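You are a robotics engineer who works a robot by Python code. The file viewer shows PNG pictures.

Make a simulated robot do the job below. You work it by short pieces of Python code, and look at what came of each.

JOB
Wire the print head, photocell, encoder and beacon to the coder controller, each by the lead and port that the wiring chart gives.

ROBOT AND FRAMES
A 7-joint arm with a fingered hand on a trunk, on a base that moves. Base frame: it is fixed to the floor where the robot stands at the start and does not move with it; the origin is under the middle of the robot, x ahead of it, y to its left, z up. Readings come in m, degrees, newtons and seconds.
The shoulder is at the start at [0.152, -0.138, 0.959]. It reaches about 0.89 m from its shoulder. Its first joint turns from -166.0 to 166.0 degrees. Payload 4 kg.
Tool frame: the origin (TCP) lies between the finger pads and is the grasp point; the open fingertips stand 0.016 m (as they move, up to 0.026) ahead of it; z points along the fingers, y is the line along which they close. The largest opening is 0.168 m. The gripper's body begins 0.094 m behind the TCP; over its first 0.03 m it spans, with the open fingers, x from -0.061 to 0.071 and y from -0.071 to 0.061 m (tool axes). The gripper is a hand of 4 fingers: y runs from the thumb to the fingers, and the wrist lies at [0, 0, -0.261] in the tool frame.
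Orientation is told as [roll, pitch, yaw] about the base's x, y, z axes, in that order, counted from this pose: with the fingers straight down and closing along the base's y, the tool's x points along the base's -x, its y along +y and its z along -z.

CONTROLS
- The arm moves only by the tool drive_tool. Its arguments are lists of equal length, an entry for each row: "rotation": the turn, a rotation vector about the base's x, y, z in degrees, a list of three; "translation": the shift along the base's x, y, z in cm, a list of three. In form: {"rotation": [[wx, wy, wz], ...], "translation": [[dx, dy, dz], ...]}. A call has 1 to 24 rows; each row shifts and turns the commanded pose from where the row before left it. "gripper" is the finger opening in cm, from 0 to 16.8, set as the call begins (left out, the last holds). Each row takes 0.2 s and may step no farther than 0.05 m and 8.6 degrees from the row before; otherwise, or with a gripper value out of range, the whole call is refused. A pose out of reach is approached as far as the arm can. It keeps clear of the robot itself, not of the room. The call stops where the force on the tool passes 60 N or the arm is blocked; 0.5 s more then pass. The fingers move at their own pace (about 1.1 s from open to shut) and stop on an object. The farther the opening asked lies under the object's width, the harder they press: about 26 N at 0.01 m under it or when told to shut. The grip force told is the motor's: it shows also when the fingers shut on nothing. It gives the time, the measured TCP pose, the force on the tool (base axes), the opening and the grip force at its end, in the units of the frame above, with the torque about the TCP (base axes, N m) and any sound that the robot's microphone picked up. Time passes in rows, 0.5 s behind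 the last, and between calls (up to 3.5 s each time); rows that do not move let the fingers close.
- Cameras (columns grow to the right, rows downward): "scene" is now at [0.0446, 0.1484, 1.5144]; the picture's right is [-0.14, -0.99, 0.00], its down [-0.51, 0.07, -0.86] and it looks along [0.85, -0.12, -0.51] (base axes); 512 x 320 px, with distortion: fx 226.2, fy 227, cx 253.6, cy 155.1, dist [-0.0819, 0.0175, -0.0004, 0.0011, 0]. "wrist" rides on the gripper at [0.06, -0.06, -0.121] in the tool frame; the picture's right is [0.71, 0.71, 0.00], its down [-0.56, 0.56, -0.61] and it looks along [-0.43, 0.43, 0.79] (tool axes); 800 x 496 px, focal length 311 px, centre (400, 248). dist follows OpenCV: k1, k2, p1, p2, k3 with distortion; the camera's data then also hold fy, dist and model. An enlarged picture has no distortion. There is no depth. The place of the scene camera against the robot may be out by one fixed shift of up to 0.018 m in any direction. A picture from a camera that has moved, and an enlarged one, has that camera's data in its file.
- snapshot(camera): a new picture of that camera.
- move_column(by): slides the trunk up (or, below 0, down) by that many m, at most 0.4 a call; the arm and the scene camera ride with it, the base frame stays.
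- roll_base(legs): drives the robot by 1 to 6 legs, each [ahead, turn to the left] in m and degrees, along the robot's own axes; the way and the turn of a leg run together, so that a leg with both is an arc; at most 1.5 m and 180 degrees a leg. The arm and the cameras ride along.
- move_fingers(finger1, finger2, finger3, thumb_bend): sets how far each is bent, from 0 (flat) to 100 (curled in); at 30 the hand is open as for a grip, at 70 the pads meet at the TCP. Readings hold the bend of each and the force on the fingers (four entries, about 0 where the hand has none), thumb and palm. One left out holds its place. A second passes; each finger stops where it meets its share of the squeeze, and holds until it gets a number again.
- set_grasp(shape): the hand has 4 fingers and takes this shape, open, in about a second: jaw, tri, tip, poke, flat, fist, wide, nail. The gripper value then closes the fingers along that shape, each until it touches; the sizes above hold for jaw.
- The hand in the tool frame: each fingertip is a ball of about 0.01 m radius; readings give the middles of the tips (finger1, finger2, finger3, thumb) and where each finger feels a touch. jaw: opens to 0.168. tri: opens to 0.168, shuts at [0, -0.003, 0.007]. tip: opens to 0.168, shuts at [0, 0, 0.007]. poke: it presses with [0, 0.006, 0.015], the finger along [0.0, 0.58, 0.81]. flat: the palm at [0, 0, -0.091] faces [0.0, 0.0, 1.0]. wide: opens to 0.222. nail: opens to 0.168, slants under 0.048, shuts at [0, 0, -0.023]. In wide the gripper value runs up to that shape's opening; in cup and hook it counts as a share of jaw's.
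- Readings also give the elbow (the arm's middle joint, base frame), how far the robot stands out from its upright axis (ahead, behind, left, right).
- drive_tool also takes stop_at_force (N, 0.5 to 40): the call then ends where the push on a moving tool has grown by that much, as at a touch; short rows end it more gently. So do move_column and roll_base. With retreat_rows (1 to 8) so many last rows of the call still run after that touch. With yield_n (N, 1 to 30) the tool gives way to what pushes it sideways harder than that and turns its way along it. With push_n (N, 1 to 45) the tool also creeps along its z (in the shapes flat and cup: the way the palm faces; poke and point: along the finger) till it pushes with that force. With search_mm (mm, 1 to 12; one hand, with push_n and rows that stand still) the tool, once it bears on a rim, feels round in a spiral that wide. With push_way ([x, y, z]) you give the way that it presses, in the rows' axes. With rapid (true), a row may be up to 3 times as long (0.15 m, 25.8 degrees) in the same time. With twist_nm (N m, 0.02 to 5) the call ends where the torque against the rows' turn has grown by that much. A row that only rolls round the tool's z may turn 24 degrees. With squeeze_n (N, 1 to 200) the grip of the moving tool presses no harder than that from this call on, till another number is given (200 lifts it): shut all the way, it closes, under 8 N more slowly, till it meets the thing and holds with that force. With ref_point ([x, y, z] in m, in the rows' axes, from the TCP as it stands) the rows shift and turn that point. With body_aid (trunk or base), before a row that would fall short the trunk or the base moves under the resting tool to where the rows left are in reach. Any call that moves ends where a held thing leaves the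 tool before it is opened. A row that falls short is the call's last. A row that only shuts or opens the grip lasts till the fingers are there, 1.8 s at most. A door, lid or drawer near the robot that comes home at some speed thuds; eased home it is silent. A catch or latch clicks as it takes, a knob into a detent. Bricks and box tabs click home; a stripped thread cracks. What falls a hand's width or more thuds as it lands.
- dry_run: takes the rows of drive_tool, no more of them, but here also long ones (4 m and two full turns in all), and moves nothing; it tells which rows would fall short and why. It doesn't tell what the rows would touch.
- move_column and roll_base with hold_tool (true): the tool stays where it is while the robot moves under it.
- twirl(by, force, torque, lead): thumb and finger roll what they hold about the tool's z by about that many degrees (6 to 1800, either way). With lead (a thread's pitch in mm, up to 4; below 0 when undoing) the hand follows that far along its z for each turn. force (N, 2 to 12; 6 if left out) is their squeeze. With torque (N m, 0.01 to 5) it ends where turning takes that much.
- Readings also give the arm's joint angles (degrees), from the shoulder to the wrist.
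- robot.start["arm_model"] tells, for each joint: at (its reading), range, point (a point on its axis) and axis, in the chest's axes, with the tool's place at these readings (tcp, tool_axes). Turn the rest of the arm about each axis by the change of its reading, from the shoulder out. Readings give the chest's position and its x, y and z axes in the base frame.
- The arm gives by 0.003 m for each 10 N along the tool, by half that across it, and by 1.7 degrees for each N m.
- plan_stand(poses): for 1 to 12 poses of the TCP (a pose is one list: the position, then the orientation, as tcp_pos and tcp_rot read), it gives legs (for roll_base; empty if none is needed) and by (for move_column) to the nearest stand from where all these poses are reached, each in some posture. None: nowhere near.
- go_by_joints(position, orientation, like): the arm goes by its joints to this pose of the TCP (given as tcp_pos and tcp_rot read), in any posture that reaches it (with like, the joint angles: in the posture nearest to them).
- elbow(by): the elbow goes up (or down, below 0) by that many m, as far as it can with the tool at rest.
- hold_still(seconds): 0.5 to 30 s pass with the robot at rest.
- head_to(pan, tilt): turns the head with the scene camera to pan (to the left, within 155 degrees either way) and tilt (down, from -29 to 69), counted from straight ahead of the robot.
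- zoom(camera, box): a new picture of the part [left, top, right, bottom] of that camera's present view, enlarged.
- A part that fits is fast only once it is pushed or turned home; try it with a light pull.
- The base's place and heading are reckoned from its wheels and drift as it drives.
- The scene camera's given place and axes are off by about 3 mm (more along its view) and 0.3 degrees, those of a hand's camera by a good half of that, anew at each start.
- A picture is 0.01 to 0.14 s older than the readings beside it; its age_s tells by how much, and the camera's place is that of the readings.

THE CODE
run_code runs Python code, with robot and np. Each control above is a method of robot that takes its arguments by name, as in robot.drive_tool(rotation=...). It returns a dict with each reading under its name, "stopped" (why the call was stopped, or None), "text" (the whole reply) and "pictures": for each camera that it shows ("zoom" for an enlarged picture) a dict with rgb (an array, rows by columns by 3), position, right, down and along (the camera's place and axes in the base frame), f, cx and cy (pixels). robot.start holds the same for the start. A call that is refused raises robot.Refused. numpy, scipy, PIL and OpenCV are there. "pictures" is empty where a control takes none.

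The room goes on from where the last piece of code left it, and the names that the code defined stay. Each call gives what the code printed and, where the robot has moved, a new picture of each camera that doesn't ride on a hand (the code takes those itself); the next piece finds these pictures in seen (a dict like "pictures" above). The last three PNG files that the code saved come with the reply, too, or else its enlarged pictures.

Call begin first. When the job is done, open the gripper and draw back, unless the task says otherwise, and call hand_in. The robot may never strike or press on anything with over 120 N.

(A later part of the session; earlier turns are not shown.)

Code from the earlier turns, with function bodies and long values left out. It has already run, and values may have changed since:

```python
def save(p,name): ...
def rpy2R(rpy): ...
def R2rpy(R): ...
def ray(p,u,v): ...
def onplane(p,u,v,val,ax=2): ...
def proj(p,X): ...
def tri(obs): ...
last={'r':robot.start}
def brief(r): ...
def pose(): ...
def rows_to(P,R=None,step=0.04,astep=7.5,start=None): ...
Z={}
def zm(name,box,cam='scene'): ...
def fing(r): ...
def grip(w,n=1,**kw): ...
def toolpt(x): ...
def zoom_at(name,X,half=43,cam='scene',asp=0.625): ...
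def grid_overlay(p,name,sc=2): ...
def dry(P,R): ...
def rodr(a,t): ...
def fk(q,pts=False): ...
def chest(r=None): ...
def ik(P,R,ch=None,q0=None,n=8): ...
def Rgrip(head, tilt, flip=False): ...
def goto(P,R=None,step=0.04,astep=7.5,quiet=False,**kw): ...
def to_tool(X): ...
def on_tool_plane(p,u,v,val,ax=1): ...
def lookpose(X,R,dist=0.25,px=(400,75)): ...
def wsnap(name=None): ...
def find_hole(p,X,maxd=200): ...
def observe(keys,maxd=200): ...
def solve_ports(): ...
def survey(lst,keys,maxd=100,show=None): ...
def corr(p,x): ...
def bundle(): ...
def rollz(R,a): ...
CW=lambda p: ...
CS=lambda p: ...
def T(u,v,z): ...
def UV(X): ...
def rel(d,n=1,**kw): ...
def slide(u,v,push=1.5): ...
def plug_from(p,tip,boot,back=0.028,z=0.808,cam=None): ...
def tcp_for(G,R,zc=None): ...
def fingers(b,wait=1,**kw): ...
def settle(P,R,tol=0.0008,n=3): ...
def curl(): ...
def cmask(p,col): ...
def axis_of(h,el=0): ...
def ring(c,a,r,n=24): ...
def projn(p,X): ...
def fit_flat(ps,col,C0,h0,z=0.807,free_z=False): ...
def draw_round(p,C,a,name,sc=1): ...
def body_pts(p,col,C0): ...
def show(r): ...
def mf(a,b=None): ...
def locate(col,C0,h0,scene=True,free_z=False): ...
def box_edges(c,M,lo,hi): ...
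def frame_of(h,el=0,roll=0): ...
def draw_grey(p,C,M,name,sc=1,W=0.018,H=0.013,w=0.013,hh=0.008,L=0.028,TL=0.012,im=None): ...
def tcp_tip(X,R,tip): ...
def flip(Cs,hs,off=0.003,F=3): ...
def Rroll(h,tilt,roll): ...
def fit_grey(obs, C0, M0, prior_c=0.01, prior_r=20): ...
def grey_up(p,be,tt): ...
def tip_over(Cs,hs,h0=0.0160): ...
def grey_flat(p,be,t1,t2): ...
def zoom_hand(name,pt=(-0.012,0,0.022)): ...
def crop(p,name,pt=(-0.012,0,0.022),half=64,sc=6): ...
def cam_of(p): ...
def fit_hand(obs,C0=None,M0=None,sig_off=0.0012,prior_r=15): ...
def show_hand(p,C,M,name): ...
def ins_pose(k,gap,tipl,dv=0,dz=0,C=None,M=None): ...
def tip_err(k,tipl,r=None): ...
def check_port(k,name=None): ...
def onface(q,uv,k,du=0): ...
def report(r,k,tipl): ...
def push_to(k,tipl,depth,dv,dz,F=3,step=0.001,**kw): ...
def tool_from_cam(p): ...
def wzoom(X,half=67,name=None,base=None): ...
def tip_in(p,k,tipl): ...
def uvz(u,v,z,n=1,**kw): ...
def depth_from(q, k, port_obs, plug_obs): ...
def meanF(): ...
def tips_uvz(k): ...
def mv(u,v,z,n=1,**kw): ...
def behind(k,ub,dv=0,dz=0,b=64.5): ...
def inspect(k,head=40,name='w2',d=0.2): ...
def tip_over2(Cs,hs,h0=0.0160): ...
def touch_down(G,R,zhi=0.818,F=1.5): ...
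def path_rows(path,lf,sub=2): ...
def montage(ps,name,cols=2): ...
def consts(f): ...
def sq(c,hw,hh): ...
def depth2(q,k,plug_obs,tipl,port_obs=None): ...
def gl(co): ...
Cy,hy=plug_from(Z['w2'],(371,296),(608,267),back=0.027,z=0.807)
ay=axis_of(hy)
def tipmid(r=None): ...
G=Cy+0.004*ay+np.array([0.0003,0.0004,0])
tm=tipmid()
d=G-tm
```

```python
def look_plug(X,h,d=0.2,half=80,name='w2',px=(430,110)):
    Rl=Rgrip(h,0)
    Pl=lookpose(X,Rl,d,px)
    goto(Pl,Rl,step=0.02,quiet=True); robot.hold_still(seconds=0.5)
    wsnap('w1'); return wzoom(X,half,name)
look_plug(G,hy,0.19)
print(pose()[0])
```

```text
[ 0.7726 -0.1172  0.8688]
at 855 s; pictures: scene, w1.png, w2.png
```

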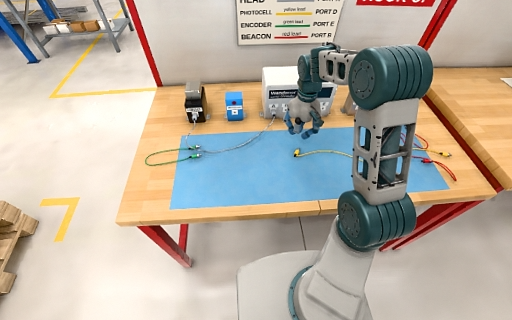

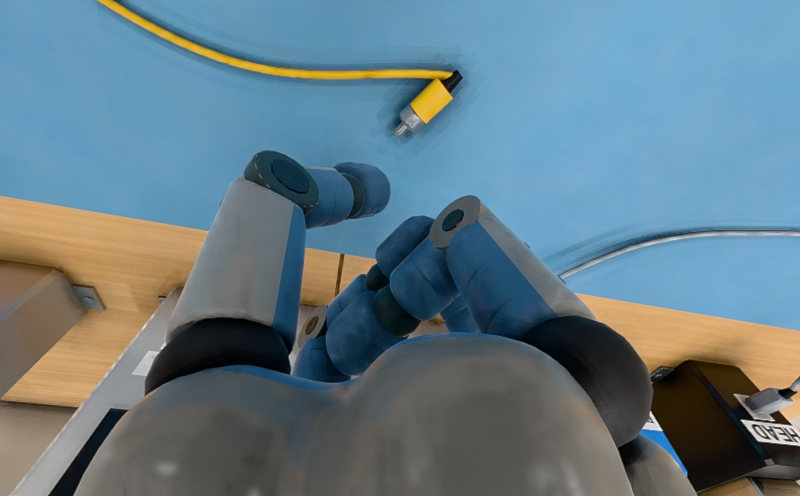

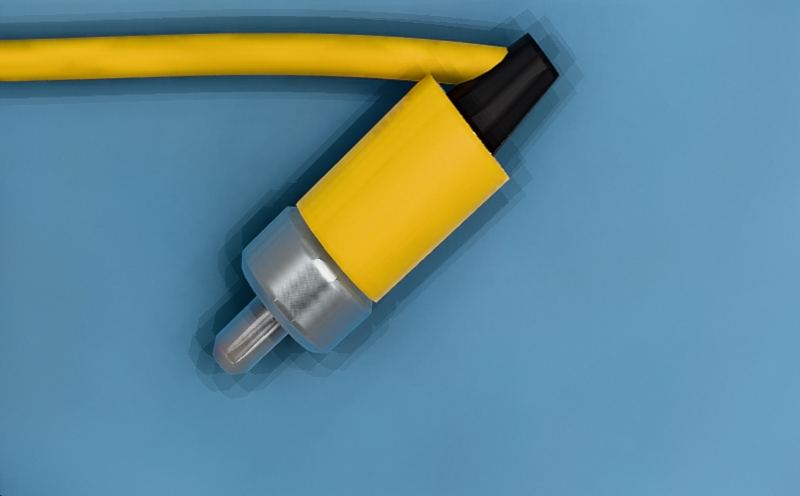

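```python
Cy,hy=plug_from(Z['w2'],(221,367),(543,54),back=0.027,z=0.807)
ay=axis_of(hy)
def down_upright(G,h,b=65.8,F=1.5):
    Ru=Rgrip(h,0)
    if abs(last['r']['bend'][1]-b)>0.9 or abs(last['r']['bend'][3]-b)>0.9: mf(b)
    goto(tcp_for(G,Ru,0.835),Ru,step=0.02,quiet=True)
    goto(tcp_for(G,Ru,0.824),Ru,step=0.006,quiet=True)
    tm=tipmid(); d=G-tm; d[2]=0.816-tm[2]
    rel(d,3)
    rel([0,0,-0.012],12,stop_at_force=F)
    tm=tipmid(); e=frame_of(h).T@(tm-G)
    print('tips z',round(tm[2],4),'err along,lat',np.round(e[:2]*1000,1))
G=Cy+0.012*ay
down_upright(G,hy)
wsnap('w1'); wzoom(G,67,'w2'); zoom_at('z1',G,43)
```

```text
len 0.0476 grip [ 0.7297 -0.104   0.807 ] uv [-0.19   0.037  0.807] head -39.1
t 858.4 pos [0.7404, -0.1118, 0.8211] rot [0.5, -0.1, -39.3] F [-0.6, 0.1, 0.8] M [-0.01, 0.0, 0.0] w 0.055 gf 0.1 stop None
t 860.0 pos [0.7408, -0.1101, 0.818] rot [0.5, -0.1, -39.3] F [0.3, 1.1, 1.9] M [-0.01, 0.04, 0.0] w 0.0553 gf 0.9 stop stopped in row 6: the force on the tool changed by as much as was asked; the commanded pose now lies on the row's line, as far along as the tool got
tips z 0.8112 err along,lat [0.5 3. ]
at 863 s; pictures: scene, w1.png, w2.png, z1.png
```

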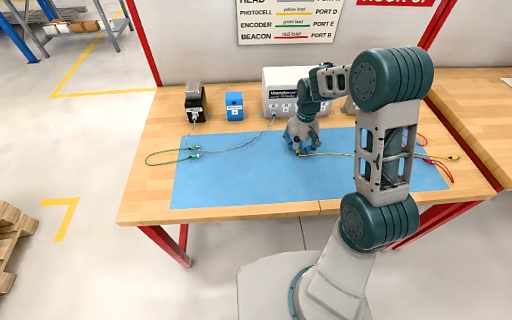

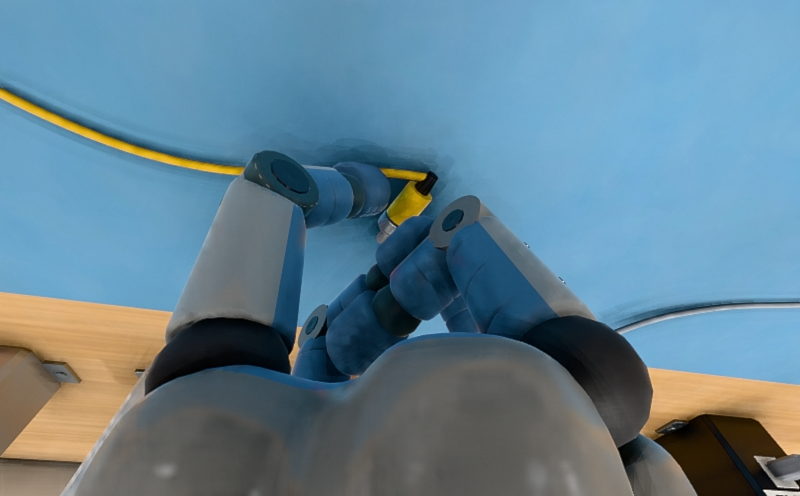

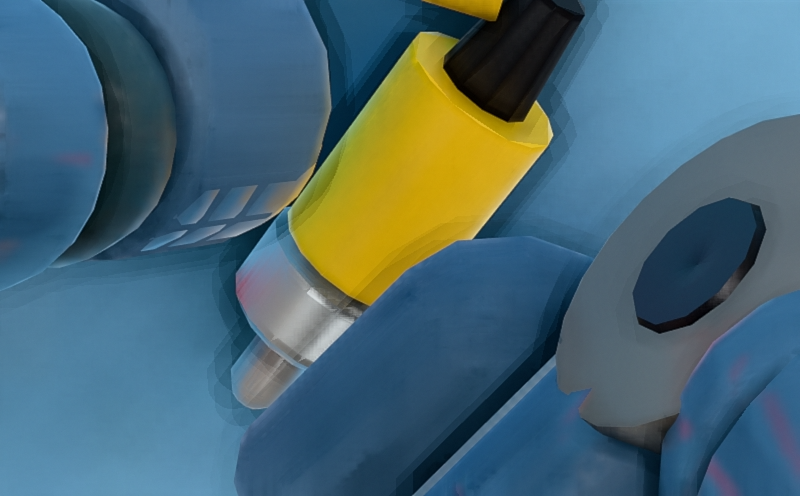

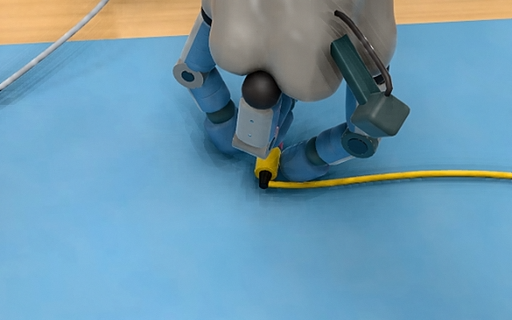

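```python
show(last['r']); print(last['r']['finger forces'])
lat=frame_of(hy)[:,1]
rel(-0.002*lat,2)
rel([0,0,-0.005],8,stop_at_force=2.5)
show(last['r']); print(tipmid())
robot.hold_still(seconds=0.7)
wsnap('w1'); wzoom(G,67,'w2'); print(Z['w2']['tcp'][0])
```

```text
b 64.0 65.0 tips [0.0213, 0.0071] [-0.02, 0.0065] ff 0.1 1.5 touch [[0.0014, -0.0212, 0.0182]] F [0.3, 1.1, 1.9] z 0.818
[0.0, 0.1, 0.0, 0.0, 1.5, 0.0]
t 867.6 pos [0.7387, -0.1134, 0.8175] rot [0.5, -0.1, -39.3] F [0.4, 0.2, 0.4] M [-0.02, -0.03, -0.01] w 0.0546 gf 0.2 stop None
t 869.0 pos [0.7388, -0.1133, 0.8179] rot [0.5, -0.1, -39.3] F [-0.3, 0.5, 1.7] M [-0.03, -0.03, -0.04] w 0.0553 gf 1.0 stop stopped in row 3: the force on the tool changed by as much as was asked; the commanded pose now lies on the row's line, as far along as the tool got
 b 65.0 65.0 tips [0.02, 0.0069] [-0.0203, 0.0074] ff 0.0 1.6 touch [[0.0004, -0.0201, 0.0178]] F [-0.3, 0.5, 1.7] z 0.8179
[ 0.73856071 -0.11321735  0.81074854]
[ 0.73923498 -0.11291729  0.81790443]
at 872 s; pictures: scene, w1.png, w2.png
```

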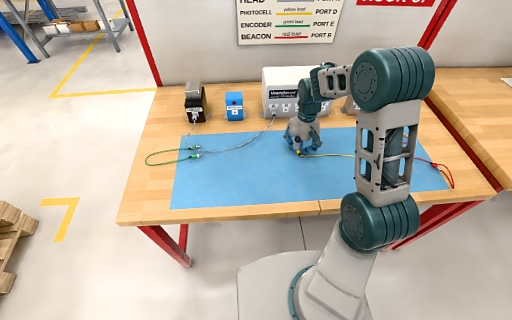

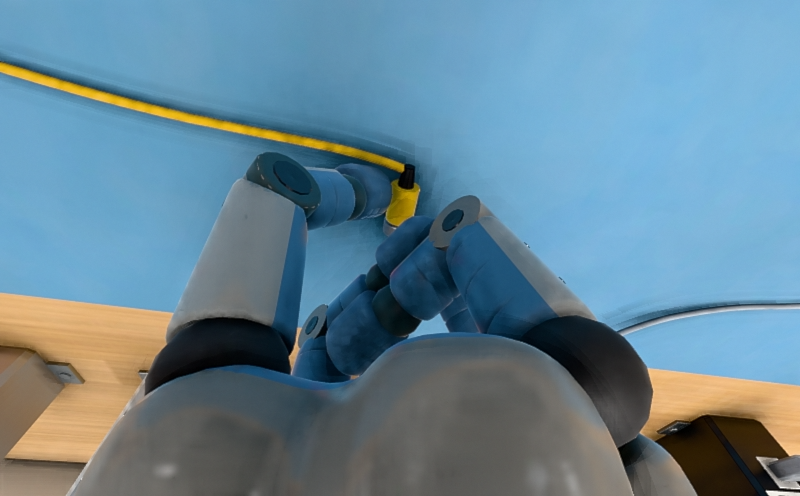

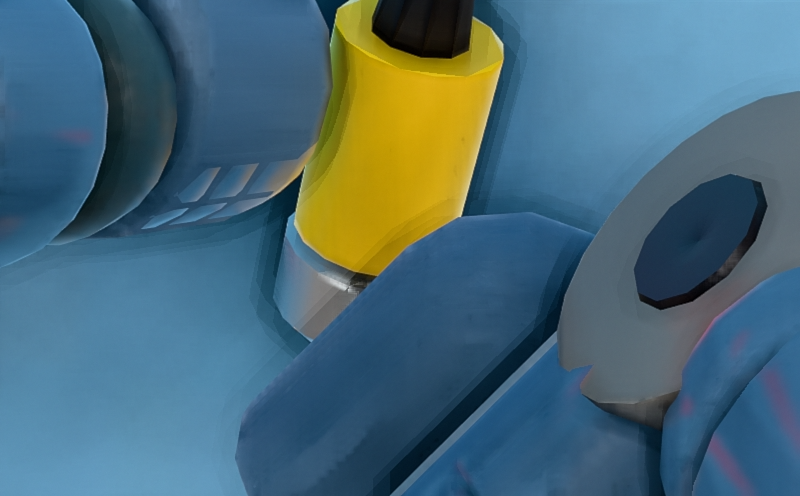

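```python
mf(63.5)
rel([0,0,0.03],3)
look_plug(G,-10,0.2)
robot.hold_still(seconds=1.5)
wsnap('w1'); wzoom(G,90,'w2')
zoom_at('z1',T(-0.17,0.28,0.8),70); zoom_at('z2',T(-0.2,-0.45,0.8),60)
```

```text
b 63.0 62.0 tips [0.0237, 0.007] [-0.0246, 0.0067] ff 0.2 0.0 touch [] F [-1.2, -0.4, -0.1] z 0.8174
t 878.0 pos [0.7377, -0.1141, 0.8477] rot [0.3, 0.2, -39.3] F [0.0, -0.5, 0.2] M [0.01, 0.02, 0.0] w 0.0564 gf 0.2 stop None
at 881 s; pictures: scene, w2.png, z1.png, z2.png
```

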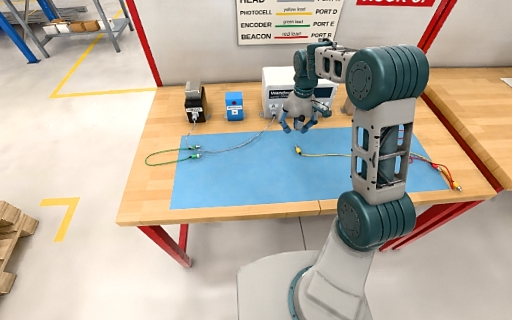

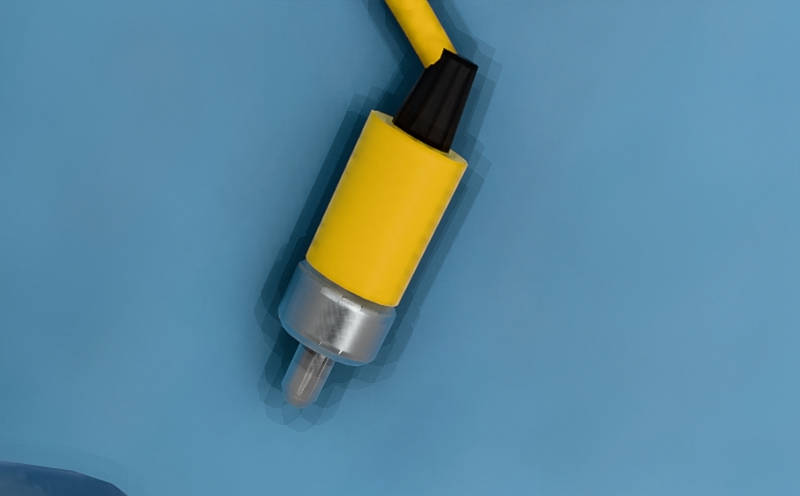

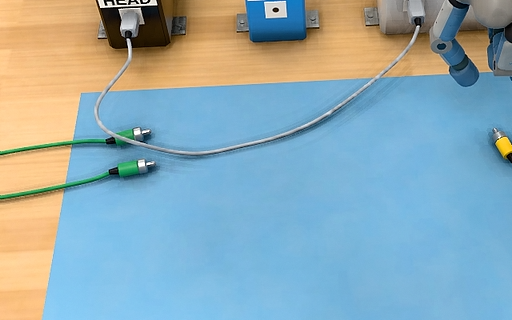

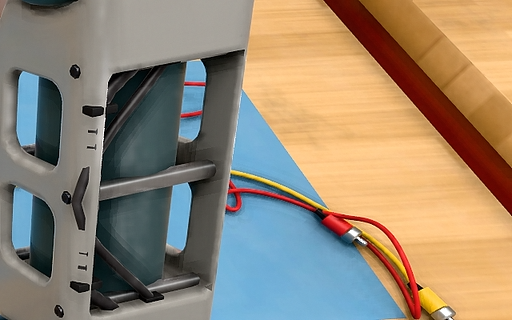

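```python
Cy,hy=plug_from(Z['w2'],(297,405),(461,58),back=0.027,z=0.807)
Rl=Rgrip(-40,0)
Pl=lookpose(T(-0.25,-0.42,0.80),Rl,0.33,(420,110))
print(Pl,UV(Pl),dry(Pl,Rl))
goto(T(-0.2,-0.05,0.98),Rgrip(-20,0),step=0.03)
goto(Pl,Rl,step=0.03)
robot.head_to(pan=-22,tilt=52)
wsnap('w1'); wzoom(T(-0.27,-0.44,0.80),170,'w2')
```

```text
len 0.0475 grip [ 0.7386 -0.1137  0.807 ] uv [-0.18   0.029  0.807] head 10.9
[ 0.63109009 -0.57189634  0.99867935] [-0.24119904 -0.43806074  0.99867935] every row is in reach
t 882.6 pos [0.7102, -0.1903, 0.9797] rot [0.0, 0.1, -20.1] F [0.3, 0.0, 0.0] M [0.02, 0.0, 0.0] w 0.0564 gf 0.0 stop None
t 885.8 pos [0.6268, -0.5727, 0.9998] rot [-0.1, 0.1, -39.9] F [0.7, -0.3, -0.1] M [0.0, 0.03, 0.01] w 0.0564 gf 0.1 stop None
at 887 s; pictures: scene, w1.png, w2.png
```

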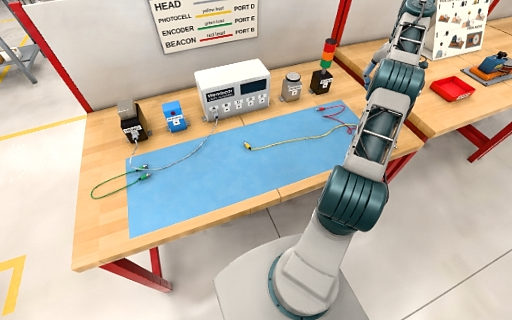

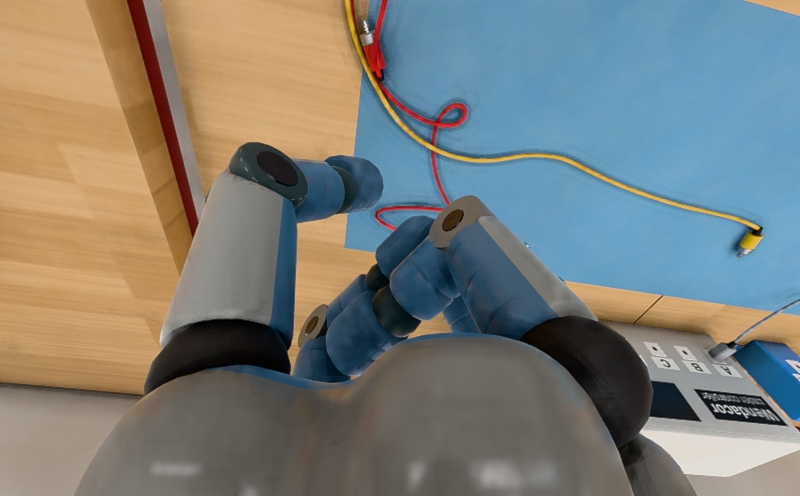

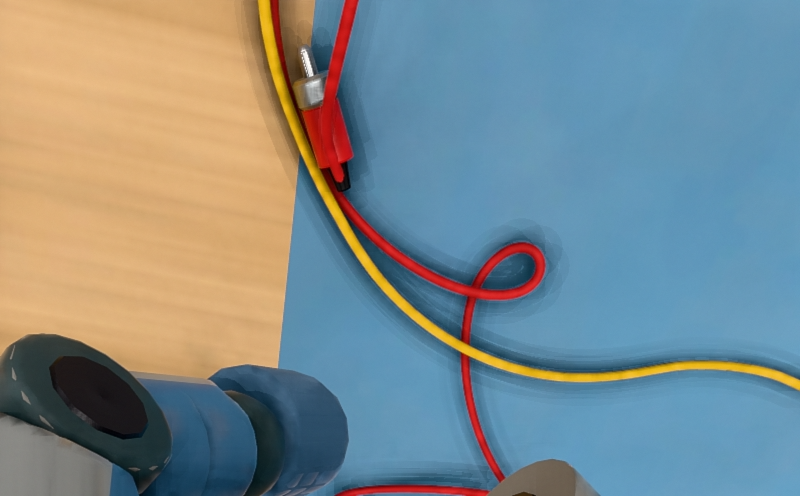

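```python
Pl=lookpose(T(-0.35,-0.45,0.80),Rl,0.30,(400,100))
print(UV(Pl),dry(Pl,Rl))
goto(Pl,Rl,step=0.03)
robot.hold_still(seconds=0.5)
wsnap('w1'); wzoom(T(-0.35,-0.45,0.80),150,'w2')
```

```text
[-0.33019153 -0.44625715  0.97194148] every row is in reach
t 888.0 pos [0.5449, -0.5697, 0.9718] rot [0.2, -0.2, -39.9] F [-0.4, 0.6, -0.2] M [0.01, -0.01, 0.03] w 0.0564 gf 0.0 stop None
at 888 s; pictures: scene, w1.png, w2.png
```

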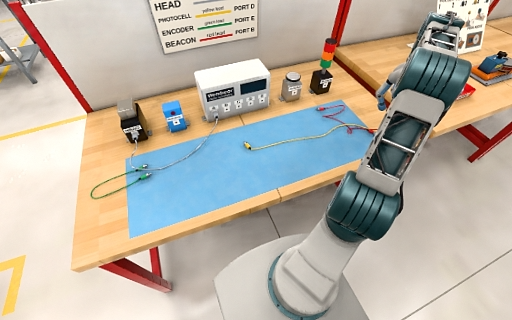

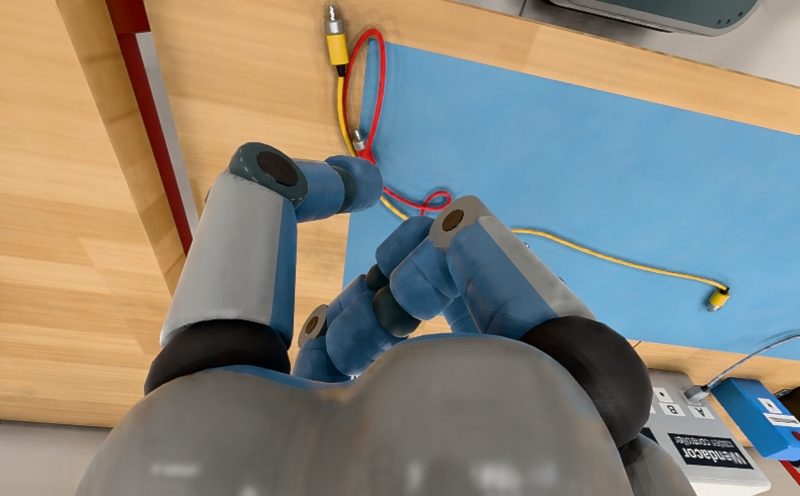

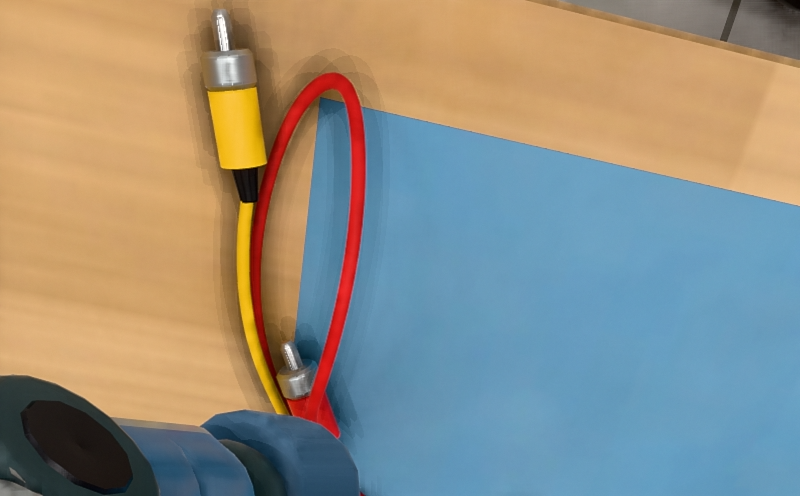

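```python
robot.head_to(pan=5,tilt=52)
zoom_at('z1',T(-0.15,0.27,0.8),43); 
goto(T(-0.22,-0.1,0.97),Rgrip(-10,0),step=0.035,quiet=True)
look_plug(Cy,5,0.2)
```

```text
at 896 s; pictures: scene, z1.png, w1.png, w2.png
```

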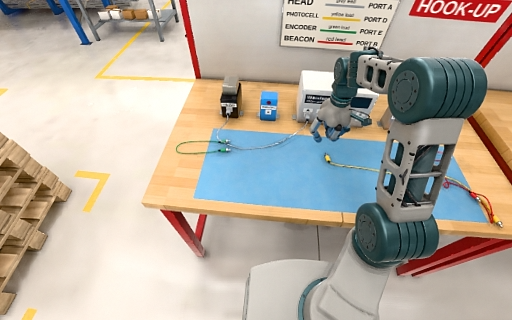

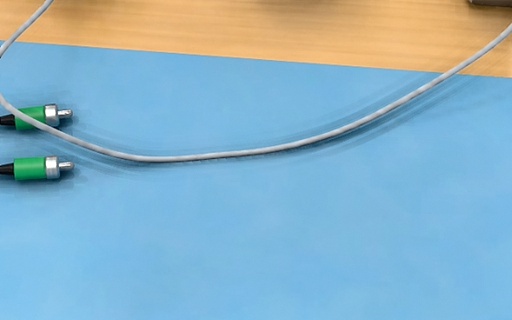

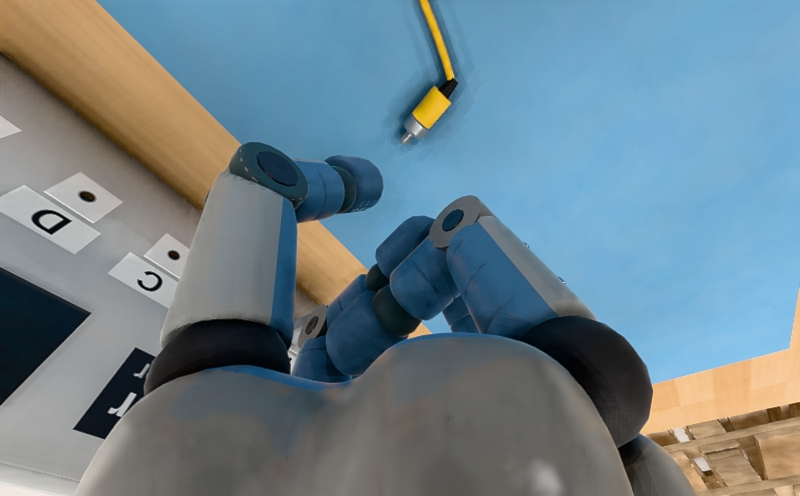

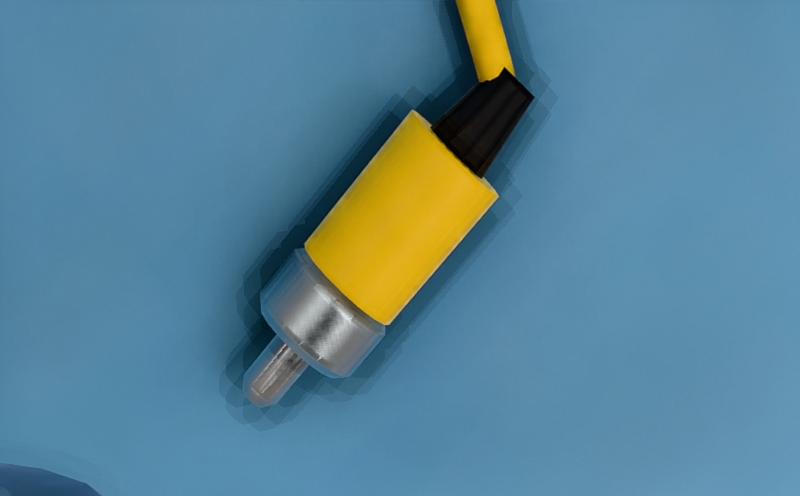

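```python
Cy,hy=plug_from(Z['w2'],(253,403),(519,82),back=0.027,z=0.807)
cs=cam_of(Z['z1'])
for uv in [(140,158),(170,159),(200,156),(230,154),(260,150),(300,142)]:
    X=onplane(cs,*uv,0.8025); print(uv,X.round(4),UV(X).round(4))
Xr=onplane(cs,200,156,0.8025)
goto(T(-0.17,0.15,0.92),Rgrip(0,0),step=0.03,quiet=True)
look_plug(Xr,0,0.2,half=120,name='w3')
```

```text
len 0.0477 grip [ 0.7384 -0.1135  0.807 ] uv [-0.18   0.029  0.807] head 10.9
(140, 158) [0.7853 0.2034 0.8025] [-0.1648  0.3487  0.8025]
(170, 159) [0.7845 0.1841 0.8025] [-0.1636  0.3295  0.8025]
(200, 156) [0.7871 0.1649 0.8025] [-0.1592  0.3106  0.8025]
(230, 154) [0.7888 0.1457 0.8025] [-0.1555  0.2916  0.8025]
(260, 150) [0.7922 0.1264 0.8025] [-0.1502  0.2727  0.8025]
(300, 142) [0.7991 0.1004 0.8025] [-0.1408  0.2476  0.8025]
at 900 s; pictures: scene, w1.png, w3.png
```

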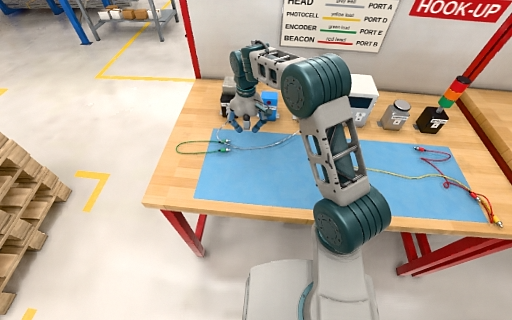

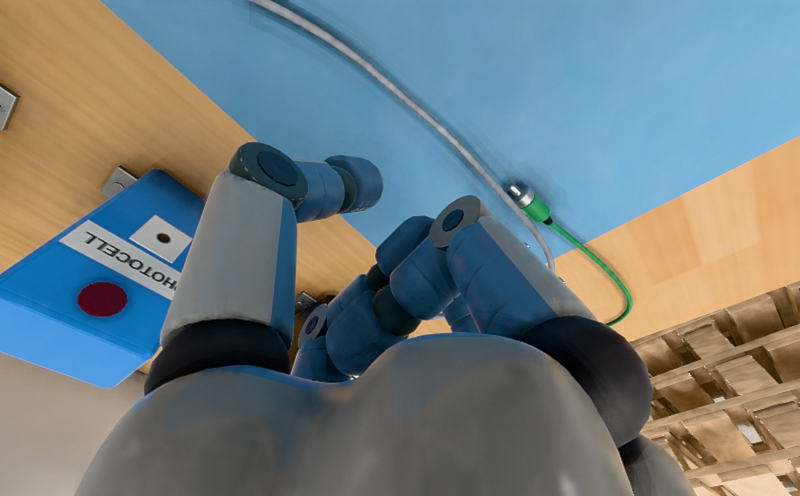

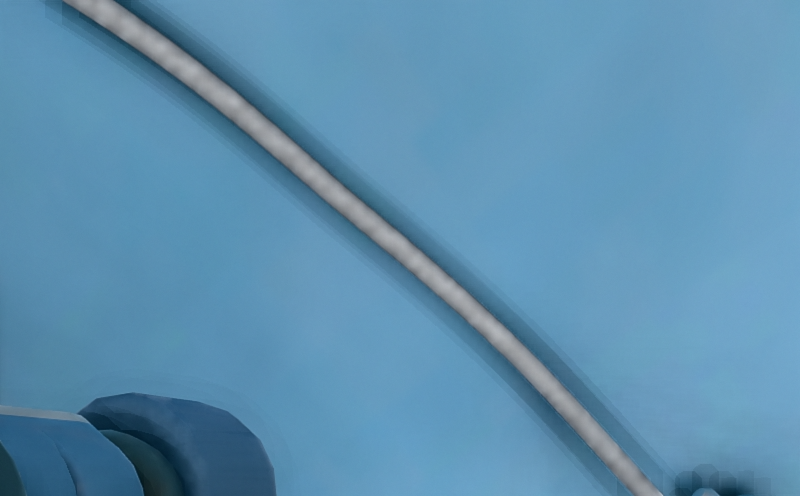

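```python
cw=cam_of(Z['w3'])
pts=[onplane(cw,*uv,0.8022) for uv in [(100,10),(200,78),(300,163),(400,248),(500,337)]]
for X in pts: print(X.round(4),UV(X).round(4))
RAILP=(pts[1]+pts[2])/2; dd=pts[2]-pts[1]; RAILH=np.degrees(np.arctan2(dd[1],dd[0]))-90
print('rail',RAILP,RAILH,'dia',np.linalg.norm(onplane(cw,290,174,0.8022)-onplane(cw,309,152,0.8022)))
def down_tilt(G,h,tilt=34,b=64,F=1.5):
    Rt=Rgrip(h,tilt)
    if abs(last['r']['bend'][1]-b)>0.9 or abs(last['r']['bend'][3]-b)>0.9: mf(b)
    goto(tcp_for(G,Rt,0.85),Rt,step=0.025,quiet=True)
    goto(tcp_for(G,Rt,0.826),Rt,step=0.008,quiet=True)
    tm=tipmid(); d=G-tm; d[2]=0.8165-tm[2]
    rel(d,3)
    rel([0,0,-0.010],10,stop_at_force=F)
    tm=tipmid(); e=frame_of(h).T@(tm-G)
    print('tips z',round(tm[2],4),'err along,lat',np.round(e[:2]*1000,1)); show(last['r'])
goto(T(-0.18,0.1,0.9),Rgrip(hy,25),step=0.03,quiet=True)
G=Cy.copy()
down_tilt(G,hy)
wsnap('w1'); wzoom(toolpt((0,0,0.01)),67,'w2')
draw_round(Z['w2'],Cy,axis_of(hy),'o1.png')
```

```text
[0.7976 0.1069 0.8022] [-0.143   0.2539  0.8022]
[0.7935 0.1242 0.8022] [-0.1488  0.2707  0.8022]
[0.791  0.1446 0.8022] [-0.1533  0.2908  0.8022]
[0.7883 0.1671 0.8022] [-0.1582  0.3129  0.8022]
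[0.7857 0.1924 0.8022] [-0.1632  0.3378  0.8022]
rail [0.79223569 0.13442702 0.8022    ] 6.943844259731435 dia 0.0047799281607638616
 b 64.0 64.0 tips [0.0219, 0.007] [-0.0225, 0.0058] ff 0.0 0.0 touch [] F [0.8, -0.5, 0.5] z 0.8954
t 906.2 pos [0.7361, -0.1135, 0.8224] rot [-0.3, -33.9, 11.1] F [0.0, 0.0, -0.1] M [0.01, 0.02, 0.02] w 0.0554 gf 0.0 stop None
t 908.1 pos [0.7343, -0.1132, 0.8184] rot [-0.3, -33.9, 11.1] F [0.5, -0.4, 0.9] M [0.01, 0.03, 0.02] w 0.0554 gf 0.7 stop stopped in row 7: the force on the tool changed by as much as was asked; the commanded pose now lies on the row's line, as far along as the tool got
tips z 0.8132 err along,lat [-0.2  0.7]
 b 64.0 64.0 tips [0.0219, 0.007] [-0.0225, 0.0058] ff 0.9 0.1 touch [[0.0053, 0.0228, 0.0178]] F [0.5, -0.4, 0.9] z 0.8184
at 908 s; pictures: scene, w1.png, w2.png, o1.png
```

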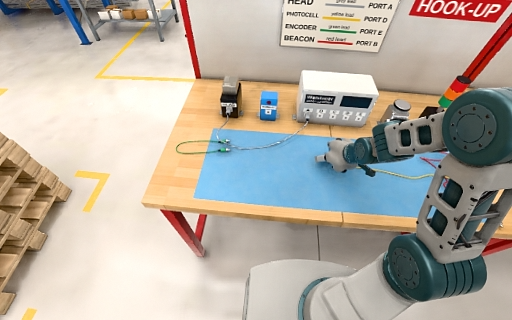

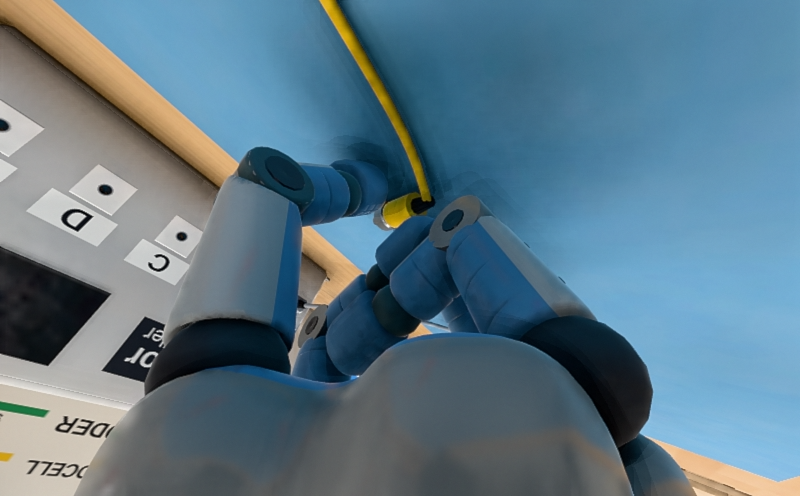

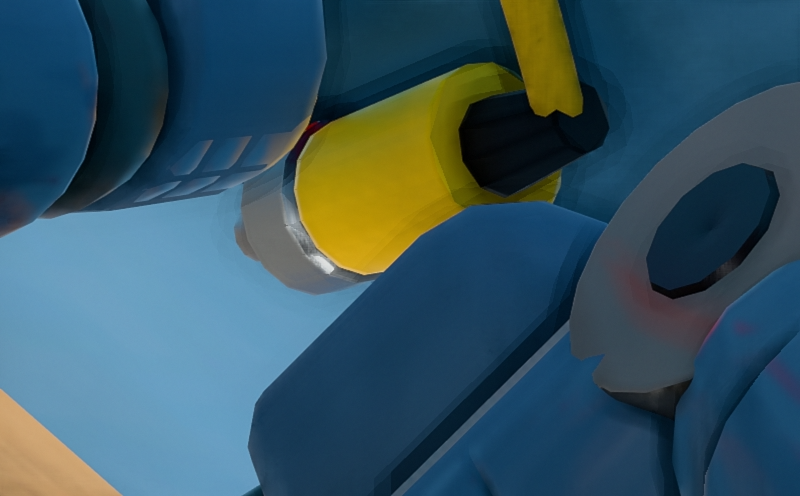

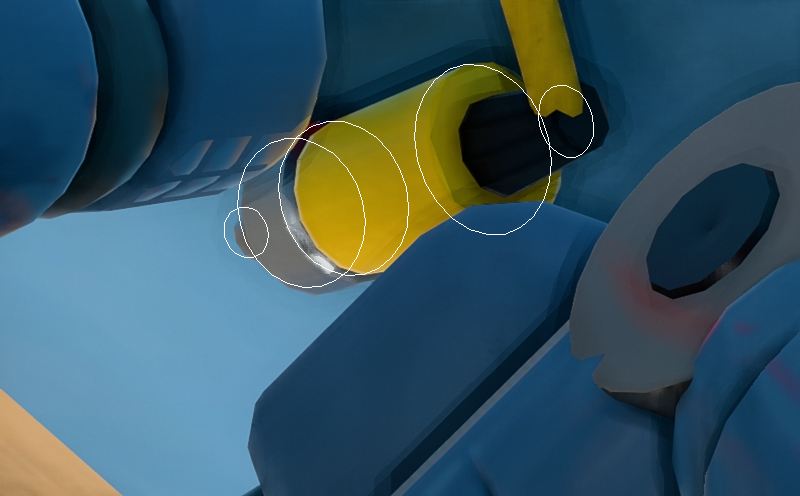

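```python
mf(66.3)
rel([0,0,-0.003],4,stop_at_force=1.2)
mf(67.3); mf(68.2)
print(tipmid())
rel([0,0,0.005],4)
show(last['r']); print(tipmid())
wsnap('w1'); wzoom(toolpt((0,0,0.01)),67,'w2')
```

```text
b 67.0 66.0 tips [0.0169, 0.0063] [-0.0183, 0.0066] ff 0.0 0.6 touch [[0.0063, -0.0198, 0.0184]] F [0.4, 0.2, 1.6] z 0.8184
t 910.8 pos [0.7342, -0.1136, 0.8184] rot [-0.3, -33.9, 11.0] F [-0.1, -0.9, 0.9] M [0.02, 0.01, 0.04] w 0.0547 gf 0.2 stop stopped in row 3: the force on the tool changed by as much as was asked; the commanded pose now lies on the row's line, as far along as the tool got
 b 67.0 66.0 tips [0.0154, 0.0069] [-0.0183, 0.0066] ff 0.1 1.0 touch [[0.0062, -0.0174, 0.0176]] F [-1.0, -0.2, 1.8] z 0.8186
 b 67.0 68.0 tips [0.0154, 0.0069] [-0.0123, 0.007] ff 3.8 1.7 touch [[0.0031, 0.0134, 0.0142], [0.0012, -0.0045, 0.0079]] F [0.5, 0.7, 2.1] z 0.8188
[ 0.73936539 -0.11153704  0.81306637]
t 915.4 pos [0.734, -0.1155, 0.8236] rot [-0.3, -34.0, 11.4] F [0.1, -0.3, 0.3] M [0.01, -0.01, 0.02] w 0.0536 gf 0.1 stop stopped in row 4: the held thing left the tool; the commanded pose is now the measured one
 b 68.0 67.0 tips [0.0139, 0.0069] [-0.0133, 0.0066] ff 0.2 0.1 touch [[0.0025, 0.0065, 0.0117]] F [0.1, -0.3, 0.3] z 0.8236
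[ 0.73781112 -0.11446156  0.81811461]
at 916 s; pictures: scene, w1.png, w2.png
```

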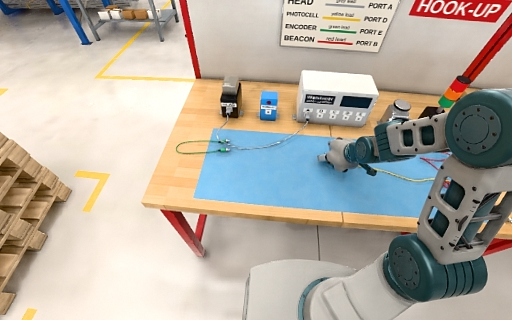

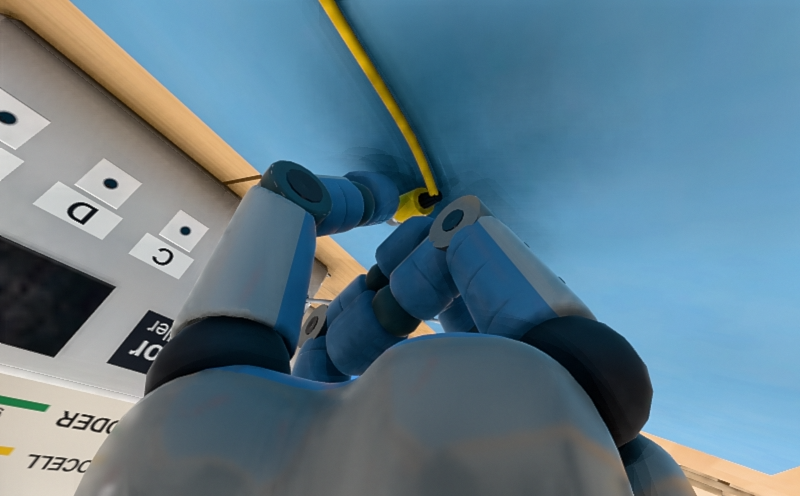

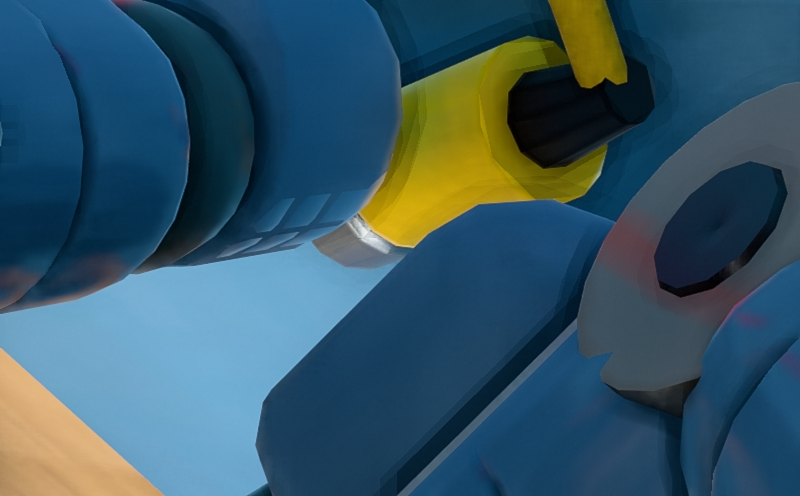

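```python
mf(64)
rel([0,0,0.03],3)
look_plug(Cy,10,0.19)
out=fit_flat([Z['w2']],'y',Cy,hy); print(out)
draw_round(Z['w2'],out[0],axis_of(out[1]),'o1.png')
```

```text
b 64.0 64.0 tips [0.021, 0.0067] [-0.0222, 0.0065] ff 0.0 0.0 touch [] F [0.4, 0.5, 0.0] z 0.8213
t 917.8 pos [0.7352, -0.1145, 0.8511] rot [-0.3, -34.0, 11.4] F [0.0, 0.7, 0.6] M [0.02, 0.03, -0.04] w 0.0554 gf 0.0 stop None
fit [ 0.7357 -0.1129  0.807 ] 14.1 rms mm 0.6
(array([ 0.73572366, -0.11285029,  0.80699994]), np.float64(14.056681630767649))
at 920 s; pictures: scene, w1.png, w2.png, o1.png
```

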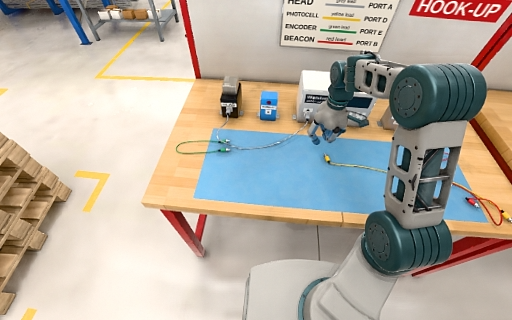

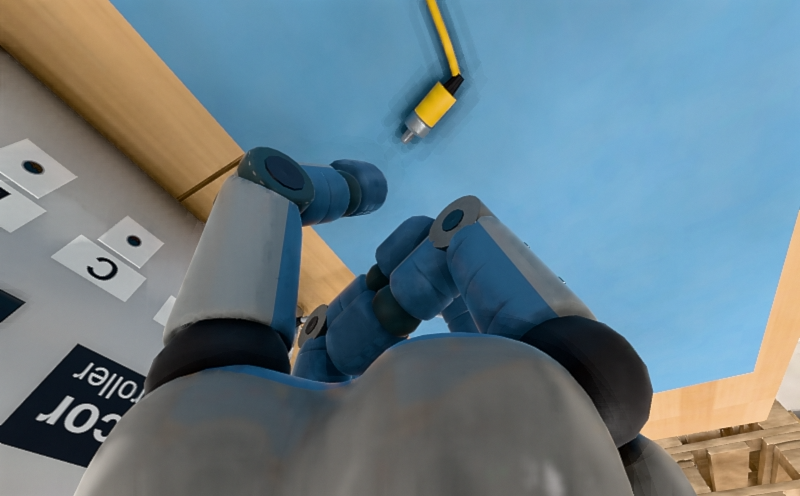

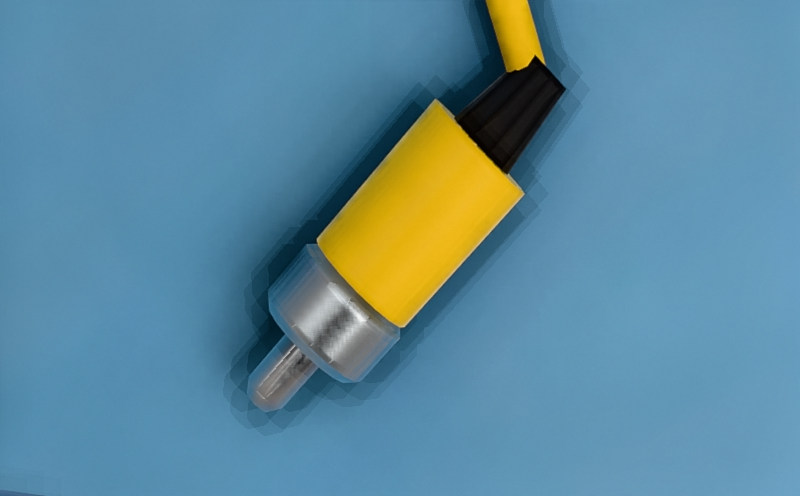

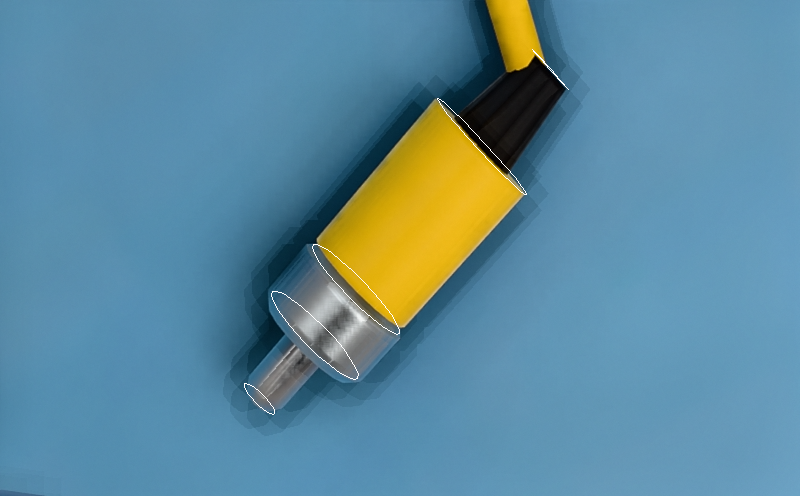

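```python
Cy,hy=out
G=Cy-0.002*axis_of(hy)
def pick_upright(G,h,fin=68.4):
    down_upright(G,h,b=64.5)
    mf(66.4)
    rel([0,0,-0.003],4,stop_at_force=1.2,quiet=True) if False else rel([0,0,-0.003],4,stop_at_force=1.2)
    mf(67.4); mf(fin)
    print(tipmid())
    rel([0,0,0.005],4)
    show(last['r']); print(tipmid())
pick_upright(G,hy)
wsnap('w1'); wzoom(toolpt((0,0,0.01)),67,'w2'); zoom_at('z2',T(-0.3,-0.45,0.8),60)
```

```text
t 922.7 pos [0.7345, -0.1136, 0.8214] rot [-0.2, 0.2, 14.0] F [0.2, 0.4, 0.3] M [0.01, 0.03, -0.04] w 0.0554 gf 0.0 stop None
t 924.1 pos [0.7355, -0.1133, 0.8176] rot [-0.2, 0.2, 14.0] F [0.0, -0.7, 0.4] M [0.04, -0.02, -0.01] w 0.0554 gf 0.1 stop stopped in row 4: the force on the tool changed by as much as was asked; the commanded pose now lies on the row's line, as far along as the tool got
tips z 0.8108 err along,lat [ 1.4 -0.4]
 b 66.0 66.0 tips [0.0196, 0.0068] [-0.018, 0.0062] ff 0.1 0.1 touch [] F [-0.2, 0.8, -0.3] z 0.8173
t 926.4 pos [0.7337, -0.1132, 0.8172] rot [-0.2, 0.2, 14.0] F [0.2, -0.6, 0.0] M [0.01, 0.01, -0.02] w 0.0542 gf 0.3 stop stopped in row 3: the force on the tool changed by as much as was asked; the commanded pose now lies on the row's line, as far along as the tool got
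 b 67.0 66.0 tips [0.0167, 0.0059] [-0.0156, 0.0064] ff 0.0 0.1 touch [] F [0.3, -0.9, -0.4] z 0.817
 b 67.0 68.0 tips [0.0143, 0.0074] [-0.0141, 0.0068] ff 5.8 3.2 touch [[-0.0007, 0.0094, 0.0133], [-0.0002, -0.0055, 0.0089]] F [0.0, 0.0, 3.4] z 0.8182
[ 0.73390936 -0.11345751  0.81109941]
t 930.1 pos [0.7341, -0.1131, 0.8242] rot [-0.2, 0.2, 14.0] F [-0.7, -0.1, 0.5] M [-0.01, -0.01, 0.04] w 0.0538 gf 3.4 stop None
 b 68.0 68.0 tips [0.0143, 0.0074] [-0.0141, 0.0068] ff 3.2 3.2 touch [[0.0, 0.0077, 0.0098], [-0.0007, -0.0051, 0.0086]] F [-0.7, -0.1, 0.5] z 0.8242
[ 0.73430033 -0.11297253  0.81709886]
at 930 s; pictures: scene, w1.png, w2.png, z2.png
```

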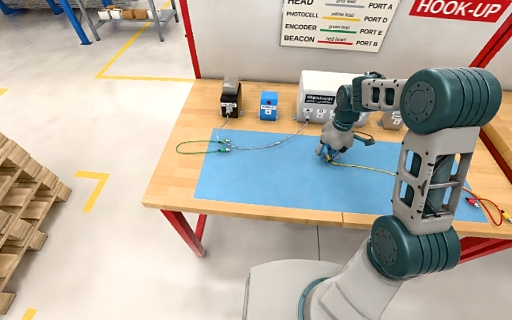

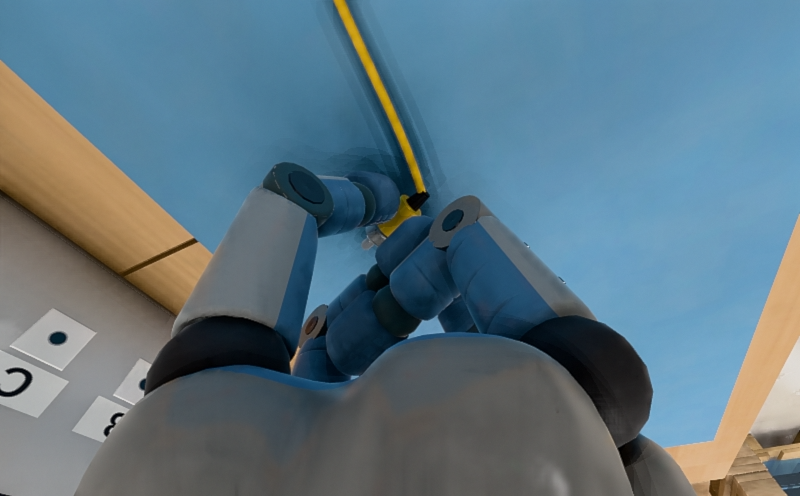

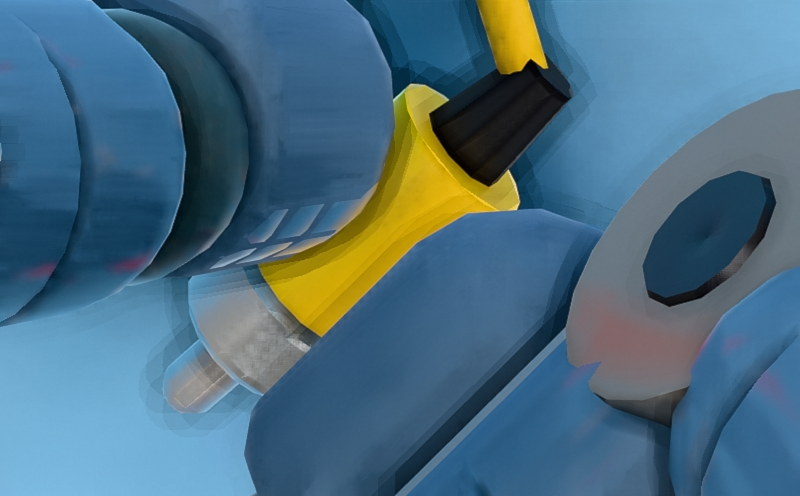

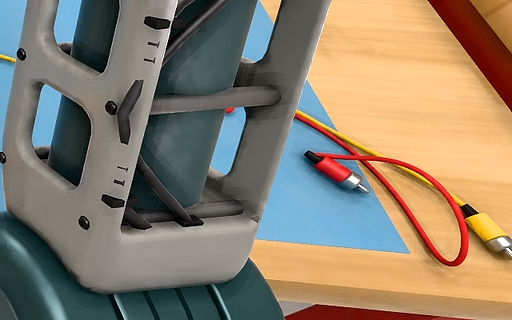

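```python
hr=RAILH; ar=axis_of(hr)
GR=RAILP+0.006*ar
Ru=Rgrip(hr,0)
goto(tcp_for(T(-0.19,0.12,0.8),Rgrip(20,0),0.821),Rgrip(20,0),step=0.012,quiet=True); show(last['r'])
goto(tcp_for(GR-0.035*ar,Ru,0.821),Ru,step=0.012,quiet=True); show(last['r'])
goto(tcp_for(GR,Ru,0.821),Ru,step=0.008,quiet=True); show(last['r'])
print(tipmid()-GR)
wsnap('w1'); wzoom(toolpt((0,0,0.012)),67,'w2'); zoom_at('z1',GR,43)
```

```text
b 68.0 68.0 tips [0.0143, 0.0074] [-0.0141, 0.0068] ff 3.2 3.2 touch [[-0.0005, 0.0068, 0.0103], [0.0001, -0.007, 0.0087]] F [-0.2, -0.8, -0.9] z 0.8264
 b 68.0 68.0 tips [0.0143, 0.0074] [-0.0141, 0.0068] ff 2.9 3.1 touch [[0.0002, 0.0067, 0.0101], [0.0001, -0.0071, 0.0101]] F [0.6, 0.2, -0.6] z 0.8274
 b 68.0 68.0 tips [0.0143, 0.0074] [-0.0141, 0.0068] ff 0.1 0.0 touch [] F [-0.2, 0.3, 0.3] z 0.8274
[-0.00432424 -0.00026989  0.01810228]
at 940 s; pictures: scene, w1.png, w2.png, z1.png
```

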